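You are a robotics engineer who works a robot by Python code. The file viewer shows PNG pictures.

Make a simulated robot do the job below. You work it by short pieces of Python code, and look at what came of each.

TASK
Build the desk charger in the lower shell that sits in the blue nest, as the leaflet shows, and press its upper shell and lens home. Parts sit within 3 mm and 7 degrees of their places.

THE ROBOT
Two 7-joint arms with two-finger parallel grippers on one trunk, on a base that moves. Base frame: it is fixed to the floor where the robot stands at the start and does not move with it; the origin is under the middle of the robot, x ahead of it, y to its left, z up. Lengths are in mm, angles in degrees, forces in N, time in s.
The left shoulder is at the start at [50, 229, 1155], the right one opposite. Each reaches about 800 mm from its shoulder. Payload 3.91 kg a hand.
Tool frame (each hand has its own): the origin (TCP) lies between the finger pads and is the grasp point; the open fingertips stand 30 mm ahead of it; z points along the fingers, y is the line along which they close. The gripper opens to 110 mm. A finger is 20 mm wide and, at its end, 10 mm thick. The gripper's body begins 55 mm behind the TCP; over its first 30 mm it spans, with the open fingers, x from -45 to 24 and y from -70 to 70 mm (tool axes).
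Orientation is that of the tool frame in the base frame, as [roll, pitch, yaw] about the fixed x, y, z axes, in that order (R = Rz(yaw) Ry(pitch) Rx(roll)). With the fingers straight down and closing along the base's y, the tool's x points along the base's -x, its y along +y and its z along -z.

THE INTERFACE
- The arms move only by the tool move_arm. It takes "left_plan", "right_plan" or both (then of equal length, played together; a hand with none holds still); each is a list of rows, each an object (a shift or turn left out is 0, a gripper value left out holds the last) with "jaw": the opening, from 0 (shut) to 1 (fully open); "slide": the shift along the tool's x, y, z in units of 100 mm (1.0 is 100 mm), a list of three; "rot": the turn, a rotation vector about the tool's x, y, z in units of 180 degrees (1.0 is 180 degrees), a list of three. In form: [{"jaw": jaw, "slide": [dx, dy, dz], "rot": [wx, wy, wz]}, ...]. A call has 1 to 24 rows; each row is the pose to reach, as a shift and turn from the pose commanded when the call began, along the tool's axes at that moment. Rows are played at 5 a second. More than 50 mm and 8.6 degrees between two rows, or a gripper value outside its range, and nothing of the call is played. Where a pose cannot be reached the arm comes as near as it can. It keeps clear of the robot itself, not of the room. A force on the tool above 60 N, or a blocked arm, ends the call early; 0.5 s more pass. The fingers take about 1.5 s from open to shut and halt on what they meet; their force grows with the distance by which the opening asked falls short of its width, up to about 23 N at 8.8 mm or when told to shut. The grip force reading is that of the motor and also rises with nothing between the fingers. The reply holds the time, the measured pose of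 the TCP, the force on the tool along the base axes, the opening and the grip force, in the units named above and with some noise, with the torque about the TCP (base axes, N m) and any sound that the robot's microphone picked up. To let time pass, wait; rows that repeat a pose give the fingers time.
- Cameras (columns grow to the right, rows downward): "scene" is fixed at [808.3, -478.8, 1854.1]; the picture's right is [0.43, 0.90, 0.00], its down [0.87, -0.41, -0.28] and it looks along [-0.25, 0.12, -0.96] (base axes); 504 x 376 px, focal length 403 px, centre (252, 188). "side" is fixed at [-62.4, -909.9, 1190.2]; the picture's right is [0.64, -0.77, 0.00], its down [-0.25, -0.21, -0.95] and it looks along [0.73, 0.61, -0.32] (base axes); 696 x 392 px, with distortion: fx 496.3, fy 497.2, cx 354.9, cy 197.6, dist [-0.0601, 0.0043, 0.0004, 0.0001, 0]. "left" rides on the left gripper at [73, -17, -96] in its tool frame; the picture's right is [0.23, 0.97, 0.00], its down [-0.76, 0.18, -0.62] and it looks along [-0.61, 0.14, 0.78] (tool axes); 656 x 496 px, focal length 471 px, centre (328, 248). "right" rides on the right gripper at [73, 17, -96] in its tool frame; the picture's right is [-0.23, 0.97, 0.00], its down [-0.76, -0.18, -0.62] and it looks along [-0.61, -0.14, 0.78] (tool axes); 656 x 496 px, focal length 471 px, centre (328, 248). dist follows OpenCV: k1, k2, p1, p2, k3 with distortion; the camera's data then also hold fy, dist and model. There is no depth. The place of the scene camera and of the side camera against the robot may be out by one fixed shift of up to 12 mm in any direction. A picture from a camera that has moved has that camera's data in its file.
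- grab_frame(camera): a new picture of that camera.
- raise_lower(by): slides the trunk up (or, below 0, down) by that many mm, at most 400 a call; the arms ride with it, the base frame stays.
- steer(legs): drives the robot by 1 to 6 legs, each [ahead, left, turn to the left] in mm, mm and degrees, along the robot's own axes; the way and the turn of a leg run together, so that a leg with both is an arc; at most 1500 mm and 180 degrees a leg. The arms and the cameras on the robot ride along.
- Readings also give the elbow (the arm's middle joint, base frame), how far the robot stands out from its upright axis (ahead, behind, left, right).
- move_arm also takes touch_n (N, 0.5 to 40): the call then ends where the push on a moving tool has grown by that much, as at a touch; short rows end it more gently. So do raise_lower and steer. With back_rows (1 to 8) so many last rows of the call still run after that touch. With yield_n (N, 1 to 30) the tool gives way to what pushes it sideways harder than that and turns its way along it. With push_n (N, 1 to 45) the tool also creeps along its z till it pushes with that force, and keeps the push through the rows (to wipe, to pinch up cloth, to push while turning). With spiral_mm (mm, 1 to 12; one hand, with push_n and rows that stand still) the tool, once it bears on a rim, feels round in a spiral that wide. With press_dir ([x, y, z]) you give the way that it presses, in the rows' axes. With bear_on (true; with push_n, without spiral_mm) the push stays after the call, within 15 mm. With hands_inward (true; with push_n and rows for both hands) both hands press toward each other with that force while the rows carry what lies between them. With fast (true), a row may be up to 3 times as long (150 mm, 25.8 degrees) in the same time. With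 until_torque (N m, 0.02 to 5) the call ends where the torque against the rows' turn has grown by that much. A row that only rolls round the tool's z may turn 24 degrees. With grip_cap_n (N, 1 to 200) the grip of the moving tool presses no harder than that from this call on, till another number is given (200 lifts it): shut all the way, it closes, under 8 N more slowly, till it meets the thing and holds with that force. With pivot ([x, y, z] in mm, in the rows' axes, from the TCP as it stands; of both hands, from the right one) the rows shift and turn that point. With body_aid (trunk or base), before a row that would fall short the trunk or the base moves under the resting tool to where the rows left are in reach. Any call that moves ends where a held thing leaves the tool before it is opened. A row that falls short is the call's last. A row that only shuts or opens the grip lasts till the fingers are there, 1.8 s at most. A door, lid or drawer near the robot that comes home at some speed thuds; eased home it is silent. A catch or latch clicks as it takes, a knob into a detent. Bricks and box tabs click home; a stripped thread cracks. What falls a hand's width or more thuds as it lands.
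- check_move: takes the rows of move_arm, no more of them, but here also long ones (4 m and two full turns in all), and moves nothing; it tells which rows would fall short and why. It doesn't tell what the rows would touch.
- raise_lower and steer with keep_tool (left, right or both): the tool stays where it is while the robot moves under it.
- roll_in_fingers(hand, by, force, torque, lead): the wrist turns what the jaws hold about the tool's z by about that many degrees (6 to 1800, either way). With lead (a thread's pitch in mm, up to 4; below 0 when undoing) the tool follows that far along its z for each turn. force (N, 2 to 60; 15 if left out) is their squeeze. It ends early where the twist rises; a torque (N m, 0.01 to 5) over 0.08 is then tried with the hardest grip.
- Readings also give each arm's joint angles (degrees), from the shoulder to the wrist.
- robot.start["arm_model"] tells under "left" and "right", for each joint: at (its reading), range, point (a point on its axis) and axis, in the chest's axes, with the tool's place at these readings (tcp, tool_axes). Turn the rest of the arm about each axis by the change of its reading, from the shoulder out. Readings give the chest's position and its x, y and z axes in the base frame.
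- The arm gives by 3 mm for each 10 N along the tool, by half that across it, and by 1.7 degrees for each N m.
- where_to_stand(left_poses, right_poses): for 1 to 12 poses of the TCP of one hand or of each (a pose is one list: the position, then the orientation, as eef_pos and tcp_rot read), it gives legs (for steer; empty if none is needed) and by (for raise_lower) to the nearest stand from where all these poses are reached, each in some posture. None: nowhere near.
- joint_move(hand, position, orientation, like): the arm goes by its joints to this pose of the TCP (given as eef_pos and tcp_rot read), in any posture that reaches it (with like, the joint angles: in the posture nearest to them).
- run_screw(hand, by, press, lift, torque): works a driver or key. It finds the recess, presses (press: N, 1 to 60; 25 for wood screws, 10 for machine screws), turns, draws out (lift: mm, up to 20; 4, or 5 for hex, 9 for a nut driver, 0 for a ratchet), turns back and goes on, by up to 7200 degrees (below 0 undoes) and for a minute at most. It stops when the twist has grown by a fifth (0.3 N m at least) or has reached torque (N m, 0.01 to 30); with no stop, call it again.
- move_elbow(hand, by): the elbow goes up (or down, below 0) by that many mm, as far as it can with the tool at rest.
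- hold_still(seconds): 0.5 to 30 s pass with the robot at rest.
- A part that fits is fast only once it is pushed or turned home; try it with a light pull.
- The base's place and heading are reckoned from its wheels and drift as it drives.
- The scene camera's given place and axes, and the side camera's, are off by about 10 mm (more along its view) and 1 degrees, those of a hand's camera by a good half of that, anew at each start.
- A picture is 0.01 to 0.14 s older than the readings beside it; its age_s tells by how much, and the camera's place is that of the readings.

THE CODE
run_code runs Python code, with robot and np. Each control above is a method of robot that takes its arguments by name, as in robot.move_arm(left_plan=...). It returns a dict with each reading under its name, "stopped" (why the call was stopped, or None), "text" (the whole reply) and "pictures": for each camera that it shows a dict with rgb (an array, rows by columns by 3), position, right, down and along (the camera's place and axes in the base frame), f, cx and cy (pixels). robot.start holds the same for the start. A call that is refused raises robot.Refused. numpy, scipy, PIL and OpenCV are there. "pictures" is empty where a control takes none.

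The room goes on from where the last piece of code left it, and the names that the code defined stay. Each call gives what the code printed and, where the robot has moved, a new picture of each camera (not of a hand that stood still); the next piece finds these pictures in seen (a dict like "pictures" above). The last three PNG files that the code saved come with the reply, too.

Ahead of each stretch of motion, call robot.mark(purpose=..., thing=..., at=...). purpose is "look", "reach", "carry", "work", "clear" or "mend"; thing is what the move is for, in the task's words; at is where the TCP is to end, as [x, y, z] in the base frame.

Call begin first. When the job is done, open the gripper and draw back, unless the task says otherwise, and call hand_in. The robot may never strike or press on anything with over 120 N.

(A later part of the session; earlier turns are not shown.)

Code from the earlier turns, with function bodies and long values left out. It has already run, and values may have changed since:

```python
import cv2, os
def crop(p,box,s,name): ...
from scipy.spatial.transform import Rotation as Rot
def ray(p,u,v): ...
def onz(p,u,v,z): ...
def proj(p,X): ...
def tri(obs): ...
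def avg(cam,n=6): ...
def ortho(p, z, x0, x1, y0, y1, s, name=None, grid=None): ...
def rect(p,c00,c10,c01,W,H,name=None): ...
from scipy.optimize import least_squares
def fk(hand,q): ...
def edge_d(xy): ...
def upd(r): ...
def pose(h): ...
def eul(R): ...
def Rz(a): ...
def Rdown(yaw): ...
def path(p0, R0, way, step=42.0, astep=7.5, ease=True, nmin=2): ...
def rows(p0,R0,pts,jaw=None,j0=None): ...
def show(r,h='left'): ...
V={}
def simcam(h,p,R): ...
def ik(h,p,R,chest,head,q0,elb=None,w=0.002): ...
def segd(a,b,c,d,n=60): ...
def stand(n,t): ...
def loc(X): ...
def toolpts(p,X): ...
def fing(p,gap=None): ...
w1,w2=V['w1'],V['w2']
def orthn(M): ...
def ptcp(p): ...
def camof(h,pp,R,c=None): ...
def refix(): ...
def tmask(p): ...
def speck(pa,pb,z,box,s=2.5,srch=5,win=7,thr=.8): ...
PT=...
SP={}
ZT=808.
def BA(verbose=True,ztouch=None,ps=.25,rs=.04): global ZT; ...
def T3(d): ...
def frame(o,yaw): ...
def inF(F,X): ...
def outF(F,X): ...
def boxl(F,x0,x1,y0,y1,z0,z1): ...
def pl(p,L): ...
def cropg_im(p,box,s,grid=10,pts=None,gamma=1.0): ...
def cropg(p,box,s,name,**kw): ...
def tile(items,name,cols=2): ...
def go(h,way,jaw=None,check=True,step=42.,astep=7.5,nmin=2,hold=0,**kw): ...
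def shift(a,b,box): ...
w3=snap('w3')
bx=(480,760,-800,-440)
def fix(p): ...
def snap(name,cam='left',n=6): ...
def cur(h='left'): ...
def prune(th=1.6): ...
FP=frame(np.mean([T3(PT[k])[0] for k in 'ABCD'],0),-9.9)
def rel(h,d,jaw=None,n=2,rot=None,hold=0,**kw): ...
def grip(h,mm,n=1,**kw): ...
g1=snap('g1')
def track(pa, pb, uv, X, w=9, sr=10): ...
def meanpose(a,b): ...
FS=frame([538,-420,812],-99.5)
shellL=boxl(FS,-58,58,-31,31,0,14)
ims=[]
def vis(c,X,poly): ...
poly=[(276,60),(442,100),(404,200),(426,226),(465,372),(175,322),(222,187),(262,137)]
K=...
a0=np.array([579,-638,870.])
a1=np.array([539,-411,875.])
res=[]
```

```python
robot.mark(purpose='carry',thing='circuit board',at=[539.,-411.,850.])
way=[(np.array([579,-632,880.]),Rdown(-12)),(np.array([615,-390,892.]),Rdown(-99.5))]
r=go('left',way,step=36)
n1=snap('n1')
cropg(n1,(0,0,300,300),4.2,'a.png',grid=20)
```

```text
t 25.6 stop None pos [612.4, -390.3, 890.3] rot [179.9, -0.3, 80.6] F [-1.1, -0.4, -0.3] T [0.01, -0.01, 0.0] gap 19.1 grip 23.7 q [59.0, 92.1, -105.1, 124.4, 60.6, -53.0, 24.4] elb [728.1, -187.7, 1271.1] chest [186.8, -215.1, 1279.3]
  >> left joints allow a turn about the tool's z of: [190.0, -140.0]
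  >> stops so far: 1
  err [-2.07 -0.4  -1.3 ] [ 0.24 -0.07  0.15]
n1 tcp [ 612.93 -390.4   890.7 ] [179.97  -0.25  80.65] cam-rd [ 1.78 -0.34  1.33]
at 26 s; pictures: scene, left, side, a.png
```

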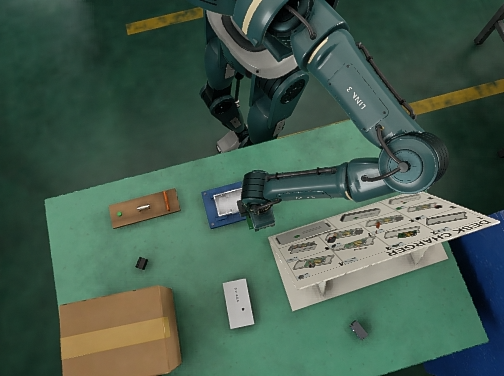

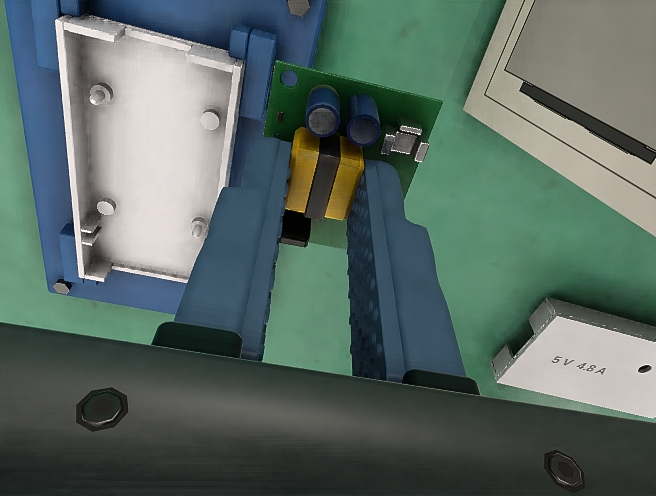

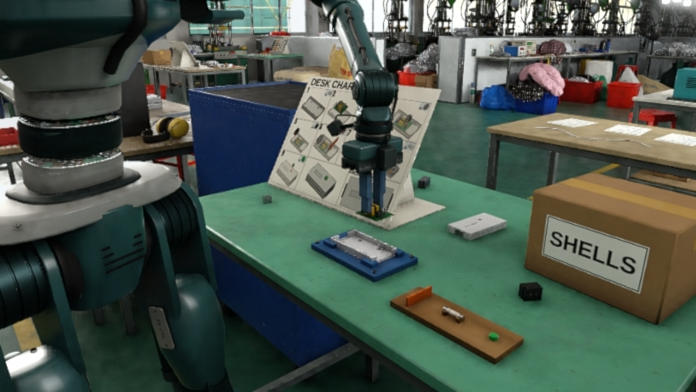

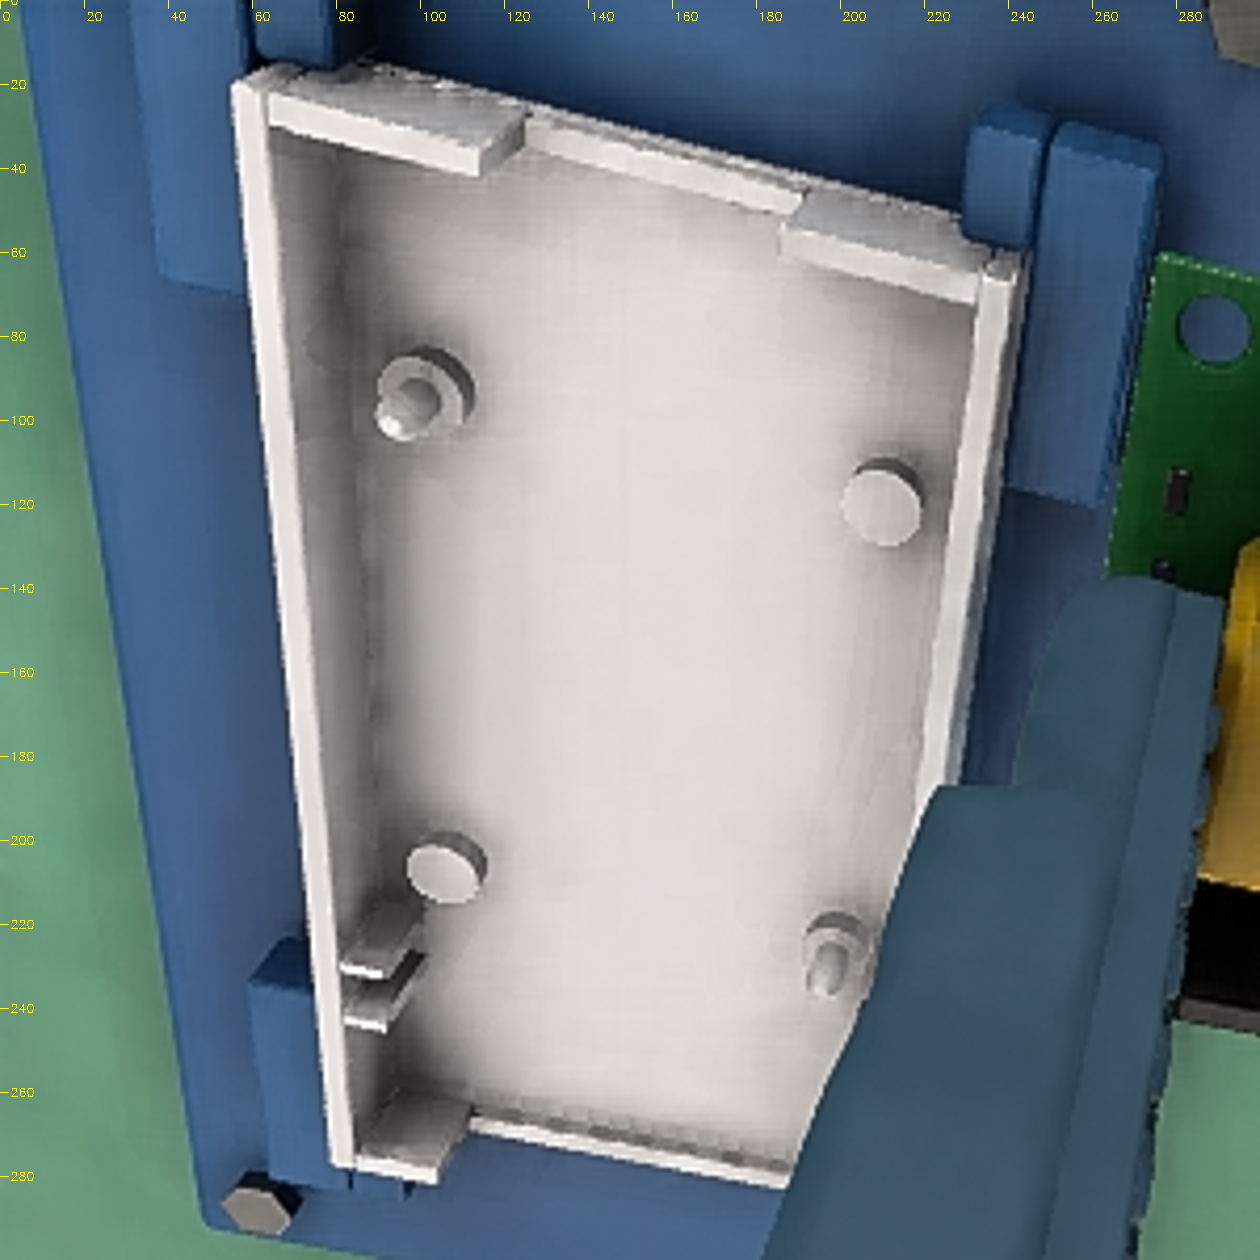

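```python
tile([(n1,(80,72,125,112),14,dict(gamma=1.5)),(n1,(190,100,235,140),14,dict(gamma=1.5)),(n1,(75,190,125,250),10,dict(gamma=1.5)),(n1,(178,208,223,248),14,dict(gamma=1.5))],'a.png')
print('slip',shift(g1,n1,(300,85,385,215)))
PP=[(100,94.5),(209.8,121),(105.7,207.9),(198.8,226.2)]
for z in (812,815,818,821):
    X=np.array([onz(n1,*q,z) for q in PP]);print(z,[round(np.linalg.norm(X[a]-X[b]),2) for a,b in ((0,1),(2,3),(0,2),(1,3),(0,3),(1,2))],X.mean(0),[round(np.degrees(np.arctan2(*(X[b]-X[a])[1::-1])),2) for a,b in ((0,1),(2,3),(0,2),(1,3))])
for z in (822,825,828):
    X=np.array([onz(n1,a/4.2,b/4.2,z) for a,b in ((232,87),(1012,276),(334,1166))]);print(z,X,np.linalg.norm(X[1]-X[0]),np.linalg.norm(X[2]-X[0]),[round(np.degrees(np.arctan2(*(X[b]-X[a])[1::-1])),2) for a,b in ((0,1),(0,2))])
```

```text
slip [-0.06  0.02]
812 [np.float64(39.97), np.float64(39.69), np.float64(50.88), np.float64(50.32), np.float64(64.39), np.float64(64.39)] [ 546.08 -417.07  812.  ] [np.float64(-10.59), np.float64(-9.77), np.float64(-100.02), np.float64(-100.34)]
815 [np.float64(39.26), np.float64(38.99), np.float64(49.98), np.float64(49.43), np.float64(63.26), np.float64(63.26)] [ 547.23 -415.37  815.  ] [np.float64(-10.59), np.float64(-9.77), np.float64(-100.02), np.float64(-100.34)]
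818 [np.float64(38.56), np.float64(38.29), np.float64(49.08), np.float64(48.54), np.float64(62.12), np.float64(62.12)] [ 548.39 -413.68  818.  ] [np.float64(-10.59), np.float64(-9.77), np.float64(-100.02), np.float64(-100.34)]
821 [np.float64(37.85), np.float64(37.59), np.float64(48.19), np.float64(47.65), np.float64(60.98), np.float64(60.98)] [ 549.54 -411.99  821.  ] [np.float64(-10.59), np.float64(-9.77), np.float64(-100.02), np.float64(-100.34)]
822 [[ 526.94 -361.68  822.  ]
 [ 584.56 -371.37  822.  ]
 [ 507.02 -470.98  822.  ]] 58.43562934703598 111.0978993623582 [np.float64(-9.54), np.float64(-100.33)]
825 [[ 528.52 -360.92  825.  ]
 [ 585.07 -370.43  825.  ]
 [ 508.98 -468.17  825.  ]] 57.338875879744826 109.01275015294694 [np.float64(-9.54), np.float64(-100.33)]
828 [[ 530.11 -360.16  828.  ]
 [ 585.57 -369.48  828.  ]
 [ 510.94 -465.35  828.  ]] 56.242122412453675 106.92760094353557 [np.float64(-9.54), np.float64(-100.33)]
at 26 s; pictures: a.png
```

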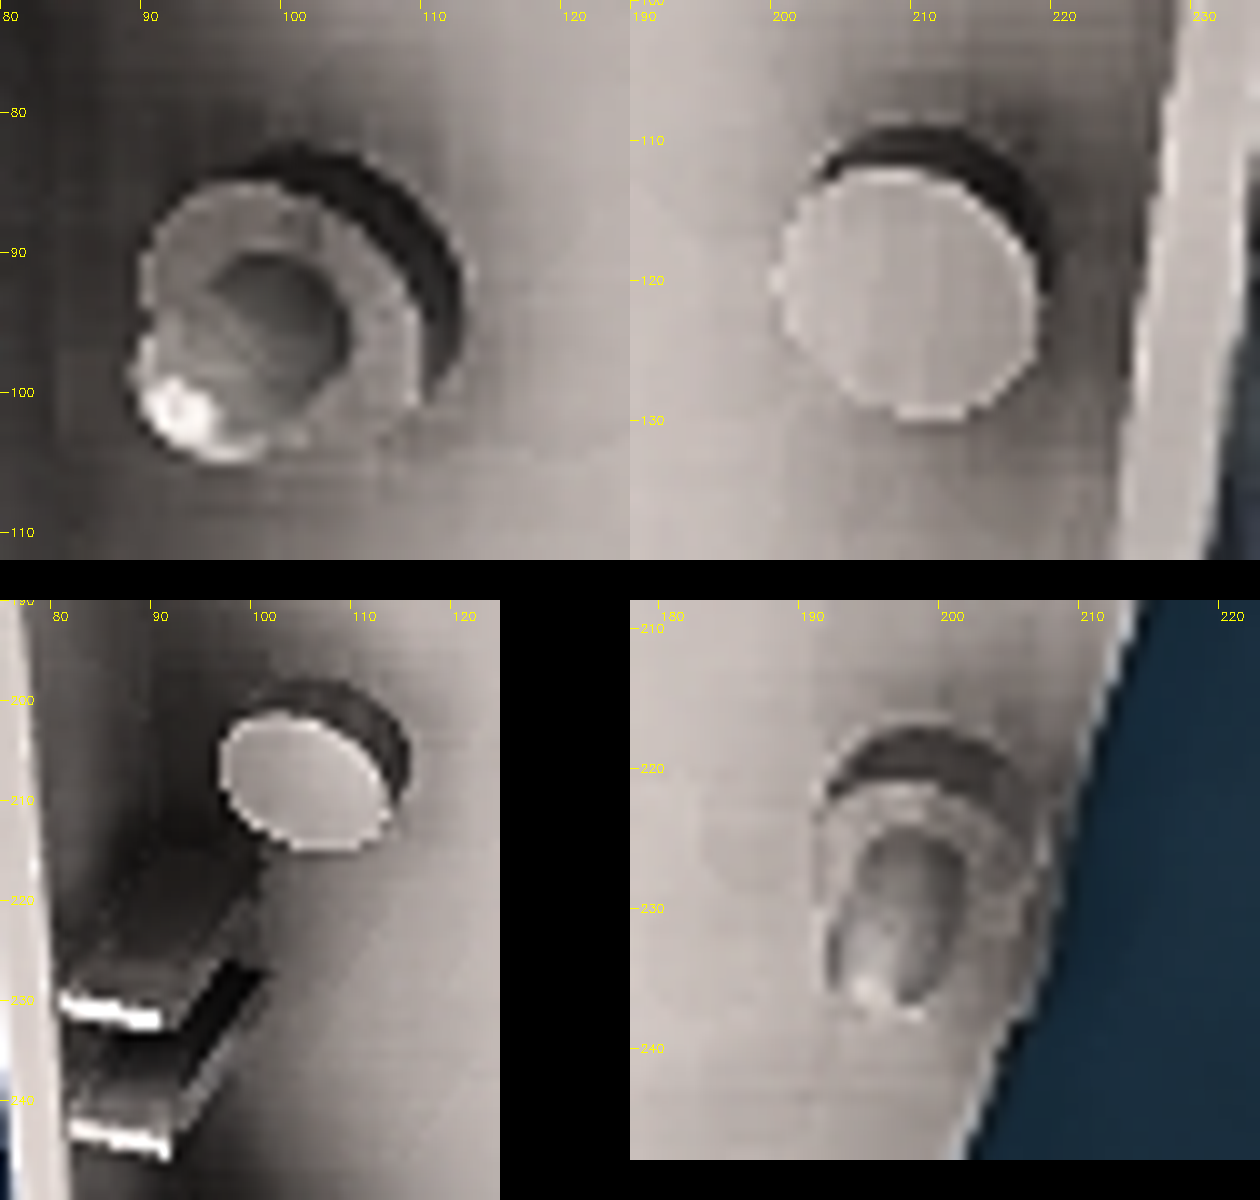

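```python
def fitpose(obs,x0,free=(0,1,2,5),prior=None):
    # obs: list of (view, model point, uv); x = pos(3), roll, pitch, yaw
    x0=np.array(x0,float)
    def mk(y):
        x=x0.copy();x[list(free)]=y;return x
    def f(y):
        x=mk(y);R=Rot.from_euler('xyz',x[3:],degrees=True).as_matrix()
        e=[proj(p,x[:3]+R@np.array(m))[0]-uv for p,m,uv in obs]
        if prior is not None: e.append((x-x0)/prior*.4)
        return np.concatenate(e)
    s=least_squares(f,x0[list(free)]);x=mk(s.x)
    print('fit',x,'rms px',round(float(np.sqrt(np.mean(s.fun[:2*len(obs)]**2))),2))
    return (x[:3],Rot.from_euler('xyz',x[3:],degrees=True).as_matrix())
def mul(A,B): return (A[0]+A[1]@B[0],A[1]@B[1])
def inv(A): return (-A[1].T@A[0],A[1].T)
MB={'A':[-28.7,-23.75,0],'B':[-28.7,23.75,0],'H1':[-25.15,-19.3,0],'H2':[25.15,19.3,0],'c1':[-21.6,-8.9,15.3],'c2':[-21.6,2.1,15.3]}
ob={'A':(276.3,61.6),'B':(442.3,102.5),'H1':(289.6,78.7),'c1':(322.6,120.8),'c2':(363.2,130.6)}
Fb=fitpose([(g1,MB[k],uv) for k,uv in ob.items()],[*FP[0],0,0,-9.9])
HB=mul(inv(g1['tcp']),Fb);print('board in tool',HB[0],eul(HB[1]))
PP=[(99.8,94.8),(209.7,121),(105.4,208.1),(198.5,227.4)]
MP=[[-25.15,-19.3,0],[-25.15,19.3,0],[25.15,-19.3,0],[25.15,19.3,0]]
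Fpost=fitpose([(n1,m,uv) for m,uv in zip(MP,PP)],[547,-415,815,0,0,-100])
def toolfor(Fobj,H): return mul(Fobj,inv(H))
Tg=toolfor((Fpost[0]+[0,0,1.6+12],Fpost[1]),HB);print(Tg[0],eul(Tg[1]))
L=boxl(Fb,-28.7,28.7,-23.75,23.75,-1.6,0)
cropg(g1,(250,50,460,260),5,'a.png',pts=pl(g1,L),gamma=.7)
```

```text
fit [ 581.49 -633.34  800.76    0.      0.    -10.21] rms px 0.33
board in tool [-1.73  4.96 39.82] [-179.81    0.15 -179.86]
fit [ 547.41 -415.17  815.85    0.      0.   -100.4 ] rms px 0.55
[ 542.94 -412.71  869.28] [-179.82   -0.15   79.74]
at 26 s; pictures: a.png
```

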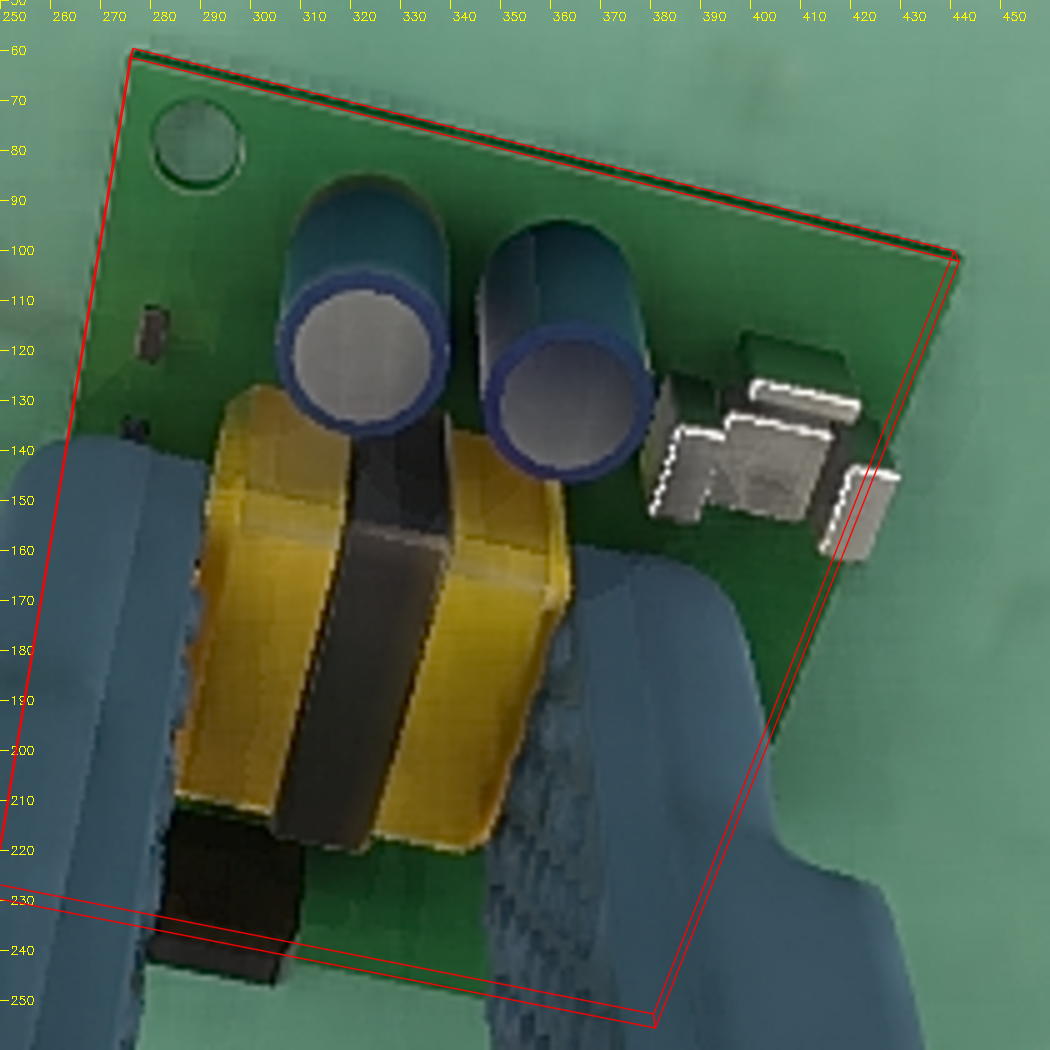

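```python
Tg=toolfor((Fpost[0]+[0,0,1.6+16],Fpost[1]),HB)
r=go('left',[(Tg[0]+[10,-1,6],Tg[1]),Tg],step=24,hold=1)
n2=snap('n2')
cropg(n2,(190,0,520,300),4,'a.png',grid=20,gamma=1)
```

```text
t 26.9 stop None pos [543.6, -413.1, 875.4] rot [179.8, -0.2, 79.8] F [-0.6, -0.8, 0.9] T [0.04, 0.02, 0.0] gap 19.1 grip 23.0 q [59.5, 78.9, -108.1, 126.7, 52.0, -57.9, 41.4] elb [727.3, -246.8, 1237.2] chest [187.1, -214.0, 1280.5]
  >> left joints allow a turn about the tool's z of: [220.0, -130.0]
  >> stops so far: 1
  err [ 0.63 -0.89  1.92] [-0.04 -0.35  0.08]
n2 tcp [ 543.57 -413.6   875.21] [179.83  -0.17  79.81] cam-rd [-0.1  -1.66 -0.64]
at 27 s; pictures: scene, left, side, a.png
```

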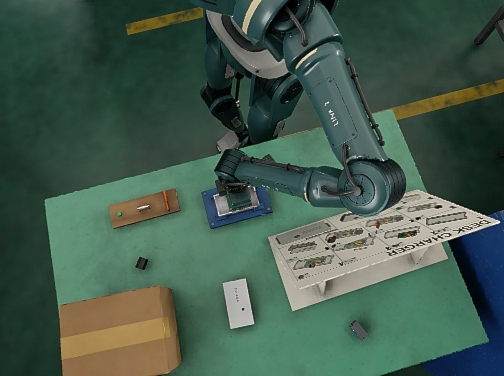

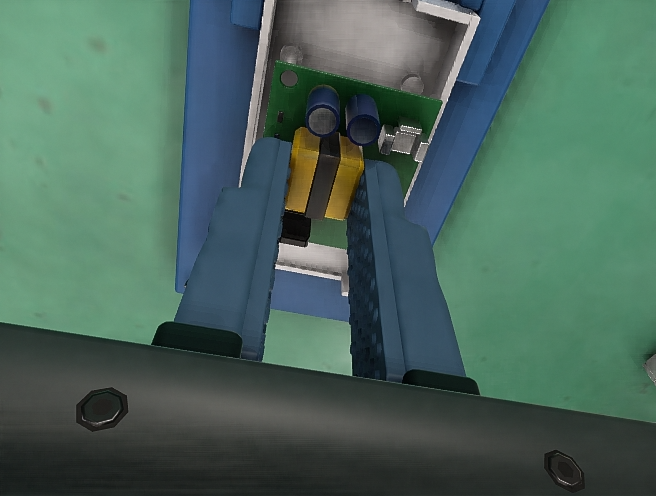

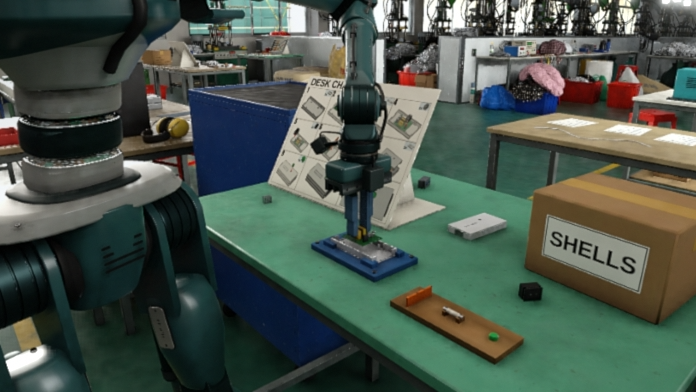

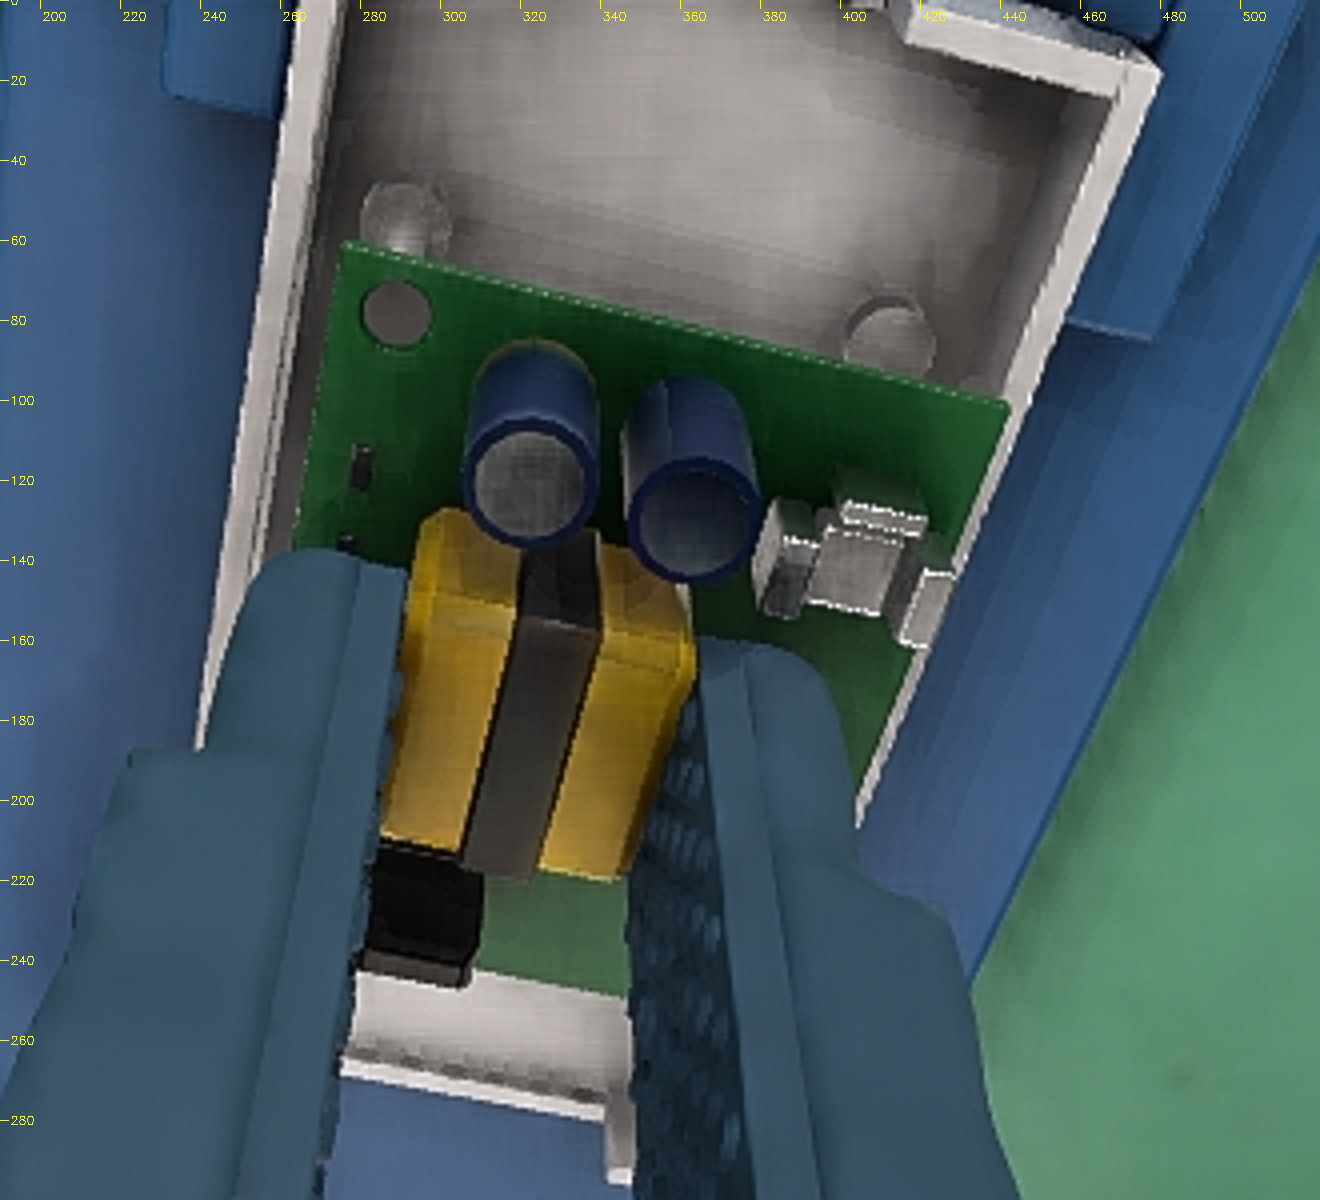

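```python
tile([(n2,(270,35,315,75),14,dict(gamma=1.2)),(n2,(390,65,435,105),14,dict(gamma=1.2)),(n2,(405,0,490,40),7.4,dict(gamma=1.5)),(n1,(175,38,260,78),7.4,dict(gamma=2.5))],'a.png')
print('slip',shift(g1,n2,(300,85,385,215)))
print(proj(n2,outF(Fpost,MP)))
```

```text
slip [-0.19 -0.71]
[[291.6   54.06]
 [411.    83.77]
 [266.24 191.44]
 [366.37 212.1 ]]
at 27 s; pictures: a.png
```

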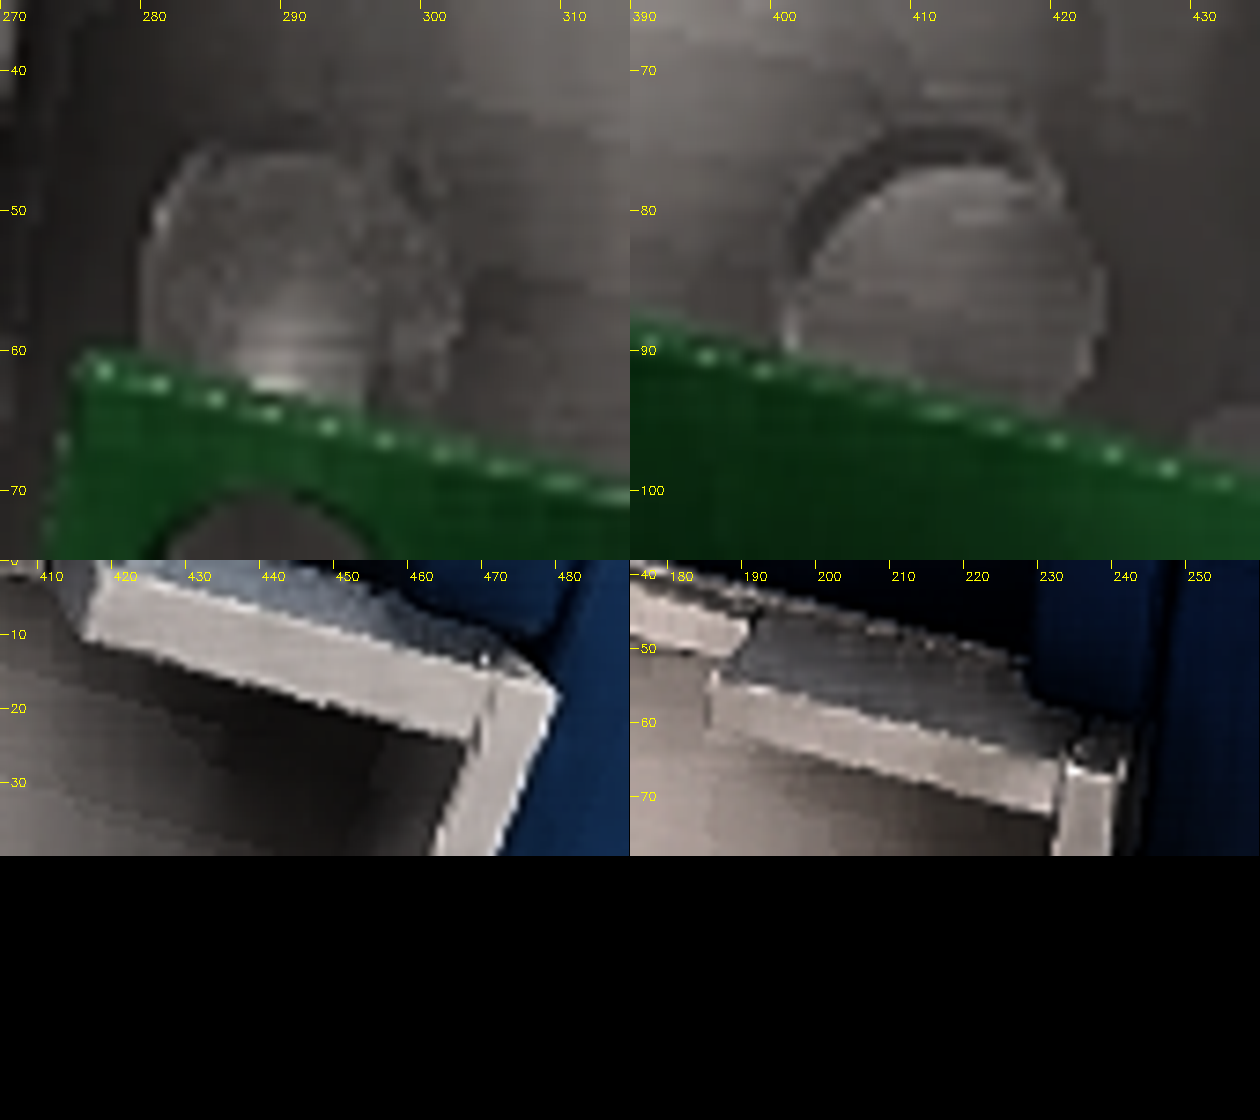

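```python
PT['P1']={'n1':(99.8,94.8),'n2':(291.4,57.2)};PT['P2']={'n1':(209.7,121),'n2':(412.6,87.8)}
PT['Ro']={'n1':(240.6,66.5),'n2':(480.6,17.3)};PT['Ri']={'n1':(232,72.3),'n2':(468.5,24.4)};PT['Nn']={'n1':(185.4,60.6),'n2':(416,10.5)}
for k in (('n1','n2'),('w1','n1'),('w1','n2'),('w2','n1'),('w2','n2')):
    SP[k]=speck(V[k[0]],V[k[1]],ZT,(400,760,-700,-250),srch=4);print(k,len(SP[k]))
prune(5);s=BA(False,ps=.6,rs=.06);s=BA(ps=.6,rs=.06)
for k in ('P1','P2','Ro','Ri','Nn'): print(k,T3(PT[k]))
zp=(T3(PT['P1'])[0][2]+T3(PT['P2'])[0][2])/2
ob2={'A':(275.9,61.0),'B':(442.2,101.8),'H1':(289.3,78.2),'c1':(322.4,120.2),'c2':(363.0,130.0)}
Fb=fitpose([(g1,MB[k],uv) for k,uv in ob.items()],[*FP[0],0,0,-9.9]);HB=mul(inv(g1['tcp']),Fb)
Fn=mul(n2['tcp'],HB);Fn=fitpose([(n2,MB[k],uv) for k,uv in ob2.items()],[*Fn[0],*eul(Fn[1])],free=(0,1,5));HB=mul(inv(n2['tcp']),Fn)
for z in (zp-1,zp,zp+1):
    a,b=onz(n2,291.4,57.2,z),onz(n2,412.6,87.8,z);print(z,inF(Fn,a),inF(Fn,b),np.linalg.norm(a-b))
zr=T3(PT['Ro'])[0][2]
for l in (((263,0),(238.8,187)),((480.6,17.3),(404,206))):
    a,b=[inF(Fn,onz(n2,*q,zr)) for q in l];print(a,b,np.degrees(np.arctan2(b[1]-a[1],b[0]-a[0])))
```

```text
('n1', 'n2') 0
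('w1', 'n1') 0
('w1', 'n2') 2
('w2', 'n1') 0
('w2', 'n2') 4
cal [ -4.67   4.33   4.77   0.39  -0.38  -0.48   0.   800.02   9.6    0.73  29.95]
sd  [0.34 0.26 0.71 0.07 0.1  0.07 0.84 0.76 0.09 0.16 0.5 ]
{'fing': 0.87, 'speck': 0.86, 'pts': 0.35, 'prior': 0.65}
g1 [ 0.77  0.52 -0.29 -0.02 -0.    0.03]
n1 [ 0.1  -0.46  0.15 -0.   -0.   -0.01]
n2 [-0.48  0.24 -0.53  0.02  0.03  0.01]
w1 [-0.22 -0.17  0.62  0.01 -0.03 -0.04]
w2 [ 0.01  0.07  0.27  0.03  0.   -0.04]
w3 [-0.1  -0.19 -0.21 -0.    0.    0.03]
P1 (array([ 532.84, -387.42,  816.08]), [0.42, 0.42])
P2 (array([ 571.35, -394.4 ,  816.55]), [0.53, 0.53])
Ro (array([ 585.09, -371.23,  825.12]), [0.56, 0.56])
Ri (array([ 582.2 , -373.22,  825.21]), [0.52, 0.52])
Nn (array([ 567.26, -370.68,  824.71]), [0.48, 0.48])
fit [ 581.56 -633.34  800.66    0.      0.    -10.22] rms px 0.32
fit [ 548.24 -415.98  835.3     0.35    0.02 -100.26] rms px 0.32
815.315952372418 [-24.73 -20.2  -19.87] [-24.46  19.33 -20.12] 39.53198486398044
816.315952372418 [-25.03 -20.19 -18.87] [-24.76  19.08 -19.12] 39.26981182927947
817.315952372418 [-25.33 -20.17 -17.87] [-25.06  18.84 -18.11] 39.0076387945786
[-40.48 -30.18 -10.01] [ 19.09 -29.73  -9.99] 0.432653779853948
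[-50.08  28.5  -10.38] [ 13.11  28.18 -10.35] -0.2931512253462052
at 27 s; pictures: none, as the robot has not moved
```

```python
d=Fn[1]@np.array([0.2,-0.7,0])+[0,0,-9.5]
r=rel('left',d,n=3,hold=1,touch_n=3)
n3=snap('n3')
cropg(n3,(240,0,520,200),4.6,'a.png',grid=10,gamma=.8)
```

```text
t 28.0 stop None pos [542.8, -412.7, 865.3] rot [179.8, -0.2, 79.7] F [0.9, 0.4, -0.4] T [0.01, 0.01, -0.01] gap 19.1 grip 22.7 q [58.4, 77.9, -108.4, 125.5, 50.9, -56.8, 42.2] elb [728.3, -250.7, 1230.2] chest [187.1, -214.0, 1280.5]
  >> left joints allow a turn about the tool's z of: [220.0, -130.0]
  >> stops so far: 1
  moved [ -0.63   0.67 -10.13] [-0.  -0.  -0.1]
n3 tcp [ 542.94 -412.93  865.08] [179.83  -0.17  79.71] cam-rd [ 0.46 -0.77 -0.74]
at 28 s; pictures: scene, left, side, a.png
```

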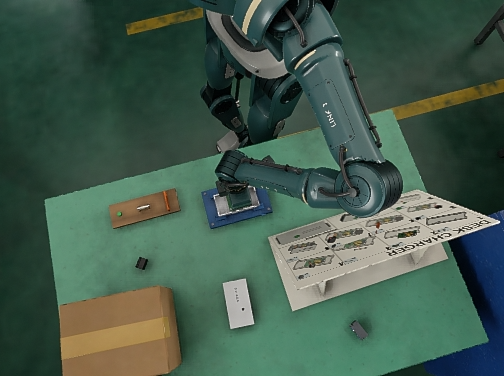

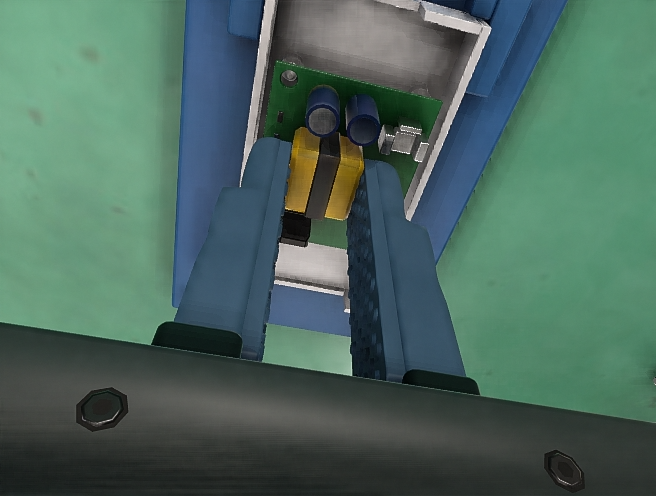

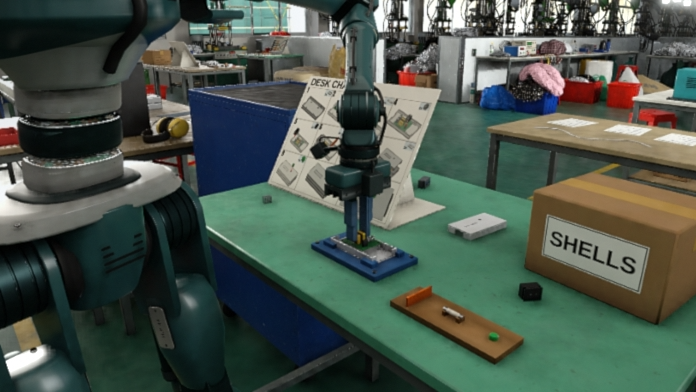

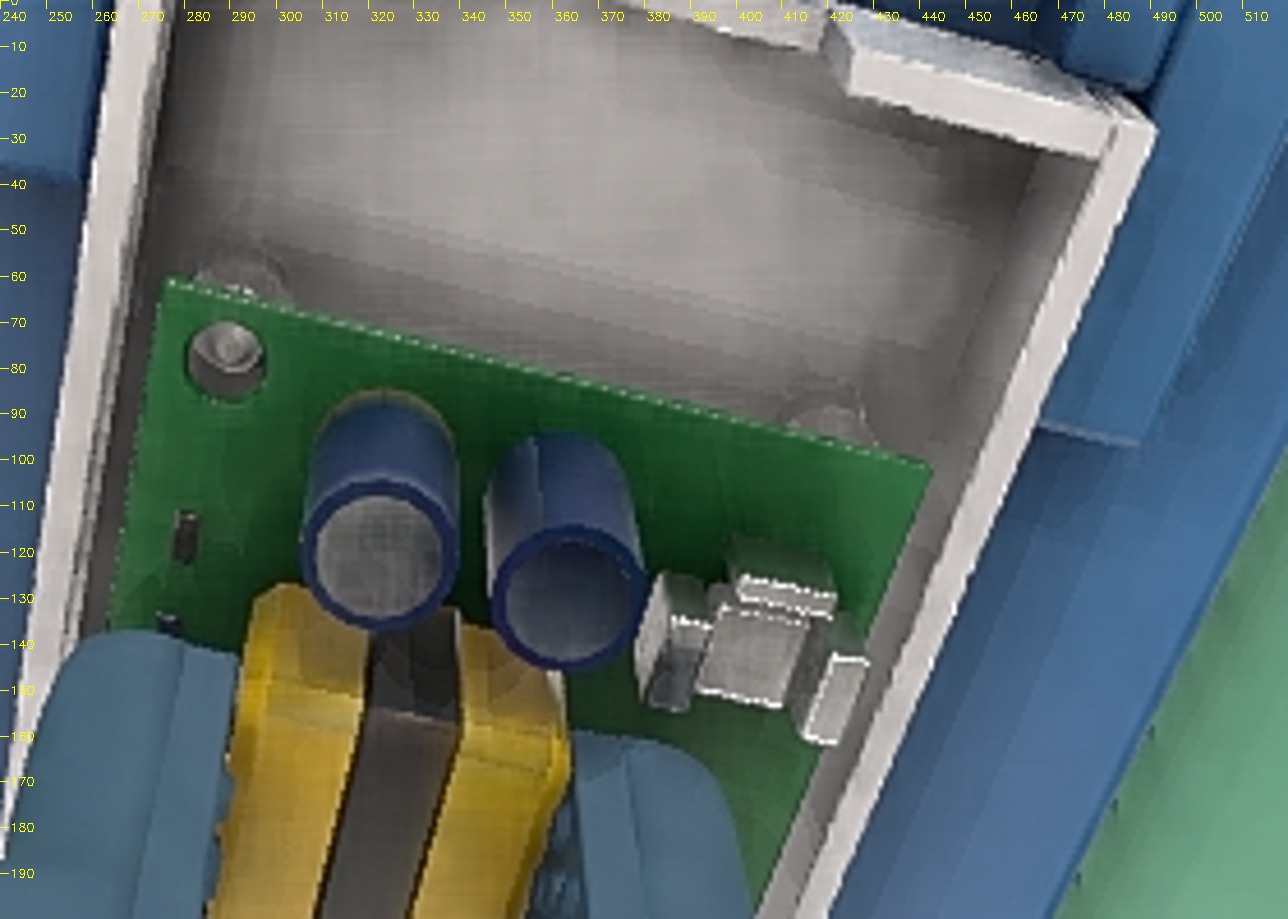

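```python
r=rel('left',[0,0,-9.5],n=6,touch_n=4)
n4=snap('n4')
cropg(n4,(240,0,520,200),4.6,'a.png',grid=10,gamma=.8)
print(mul(n4['tcp'],HB)[0],shift(g1,n4,(300,85,385,215)))
```

```text
t 30.0 stop stopped in row 6 (left hand): the force on the tool changed by as much as was asked; the commanded pose now lies on the row's line, as far along as the tool got pos [542.6, -412.5, 857.4] rot [179.8, -0.2, 79.7] F [0.2, -0.3, 0.8] T [-0.03, 0.0, 0.0] gap 19.1 grip 22.5 q [57.5, 76.9, -108.6, 124.2, 50.1, -55.9, 42.6] elb [725.1, -258.4, 1226.6] chest [187.0, -213.9, 1280.5]
  >> left joints allow a turn about the tool's z of: [220.0, -130.0]
  >> stops so far: 1
  >> stopped in row 6 (left hand): the force on the tool changed by as much as was asked; the commanded pose now lies on the row's line, as far along as the tool got
  moved [-0.04  0.22 -7.46] [ 0.05  0.02 -0.  ]
n4 tcp [ 542.9  -412.71  857.61] [179.86  -0.22  79.71] cam-rd [ 1.   -0.69  0.71]
[ 547.55 -415.06  817.71] [-0.13 -0.64]
at 30 s; pictures: scene, left, side, a.png
```

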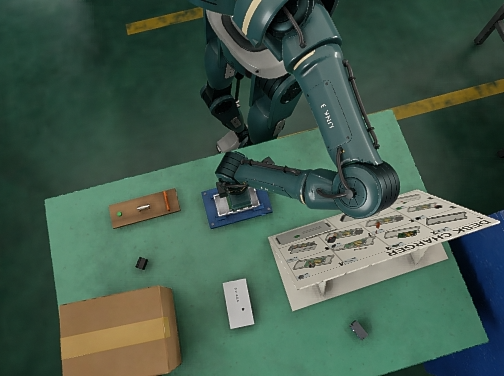

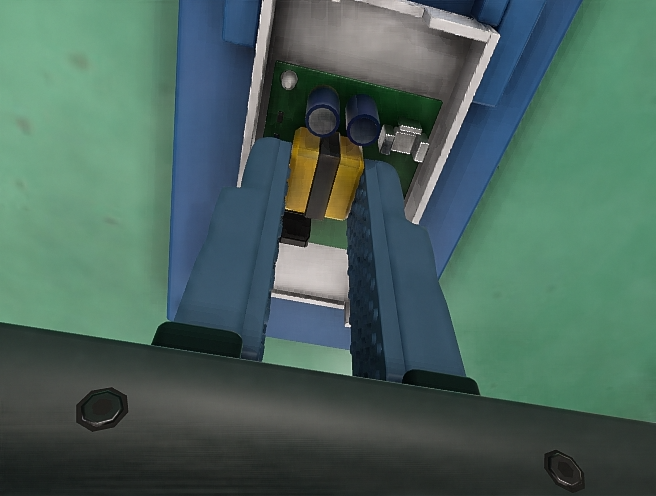

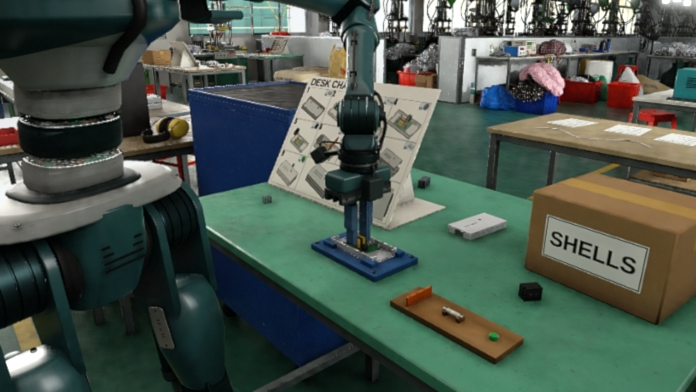

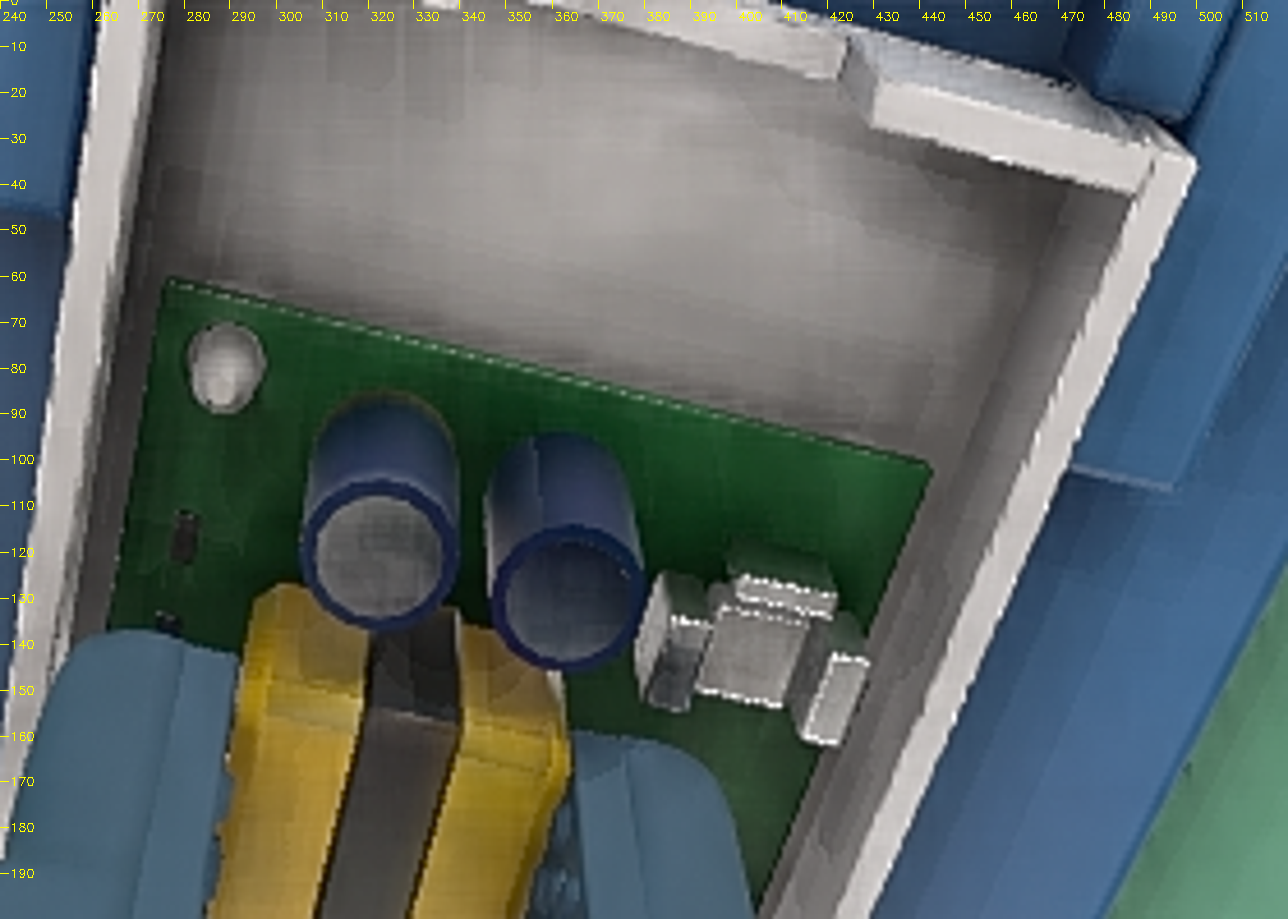

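```python
FB=frame(mul(n4['tcp'],HB)[0],-100.35)
robot.mark(purpose='clear',thing='circuit board',at=[540.,-405.,890.])
r=grip('left',26)
p0,R0=cur()
r=go('left',[(p0+[0,0,18],R0),(np.array([537,-405,890.]),Rdown(-100.3))],step=20)
n5=snap('n5')
cropg(n5,(230,0,500,260),4.8,'a.png',grid=10,gamma=.9)
```

```text
t 30.6 stop None pos [542.6, -412.5, 857.4] rot [179.8, -0.2, 79.7] F [0.2, 0.8, -0.9] T [-0.03, -0.01, -0.01] gap 25.9 grip 0.0 q [57.5, 76.9, -108.6, 124.2, 50.1, -55.9, 42.6] elb [724.0, -256.8, 1228.4] chest [187.0, -214.0, 1280.5]
  >> left joints allow a turn about the tool's z of: [220.0, -130.0]
  >> stops so far: 1
t 31.8 stop None pos [537.1, -403.6, 891.0] rot [-180.0, 0.2, 79.7] F [-1.3, 0.4, 0.2] T [0.01, -0.01, -0.01] gap 25.9 grip 0.1 q [59.2, 81.3, -106.8, 130.8, 51.4, -59.5, 42.3] elb [728.9, -235.4, 1241.7] chest [187.0, -214.0, 1280.5]
  >> left joints allow a turn about the tool's z of: [220.0, -130.0]
  >> stops so far: 1
  err [0.42 0.93 0.79] [-0.25  0.1   0.03]
n5 tcp [ 537.42 -404.07  890.79] [-179.94    0.27   79.73] cam-rd [ 1.07 -1.57 -0.71]
at 32 s; pictures: scene, left, side, a.png
```

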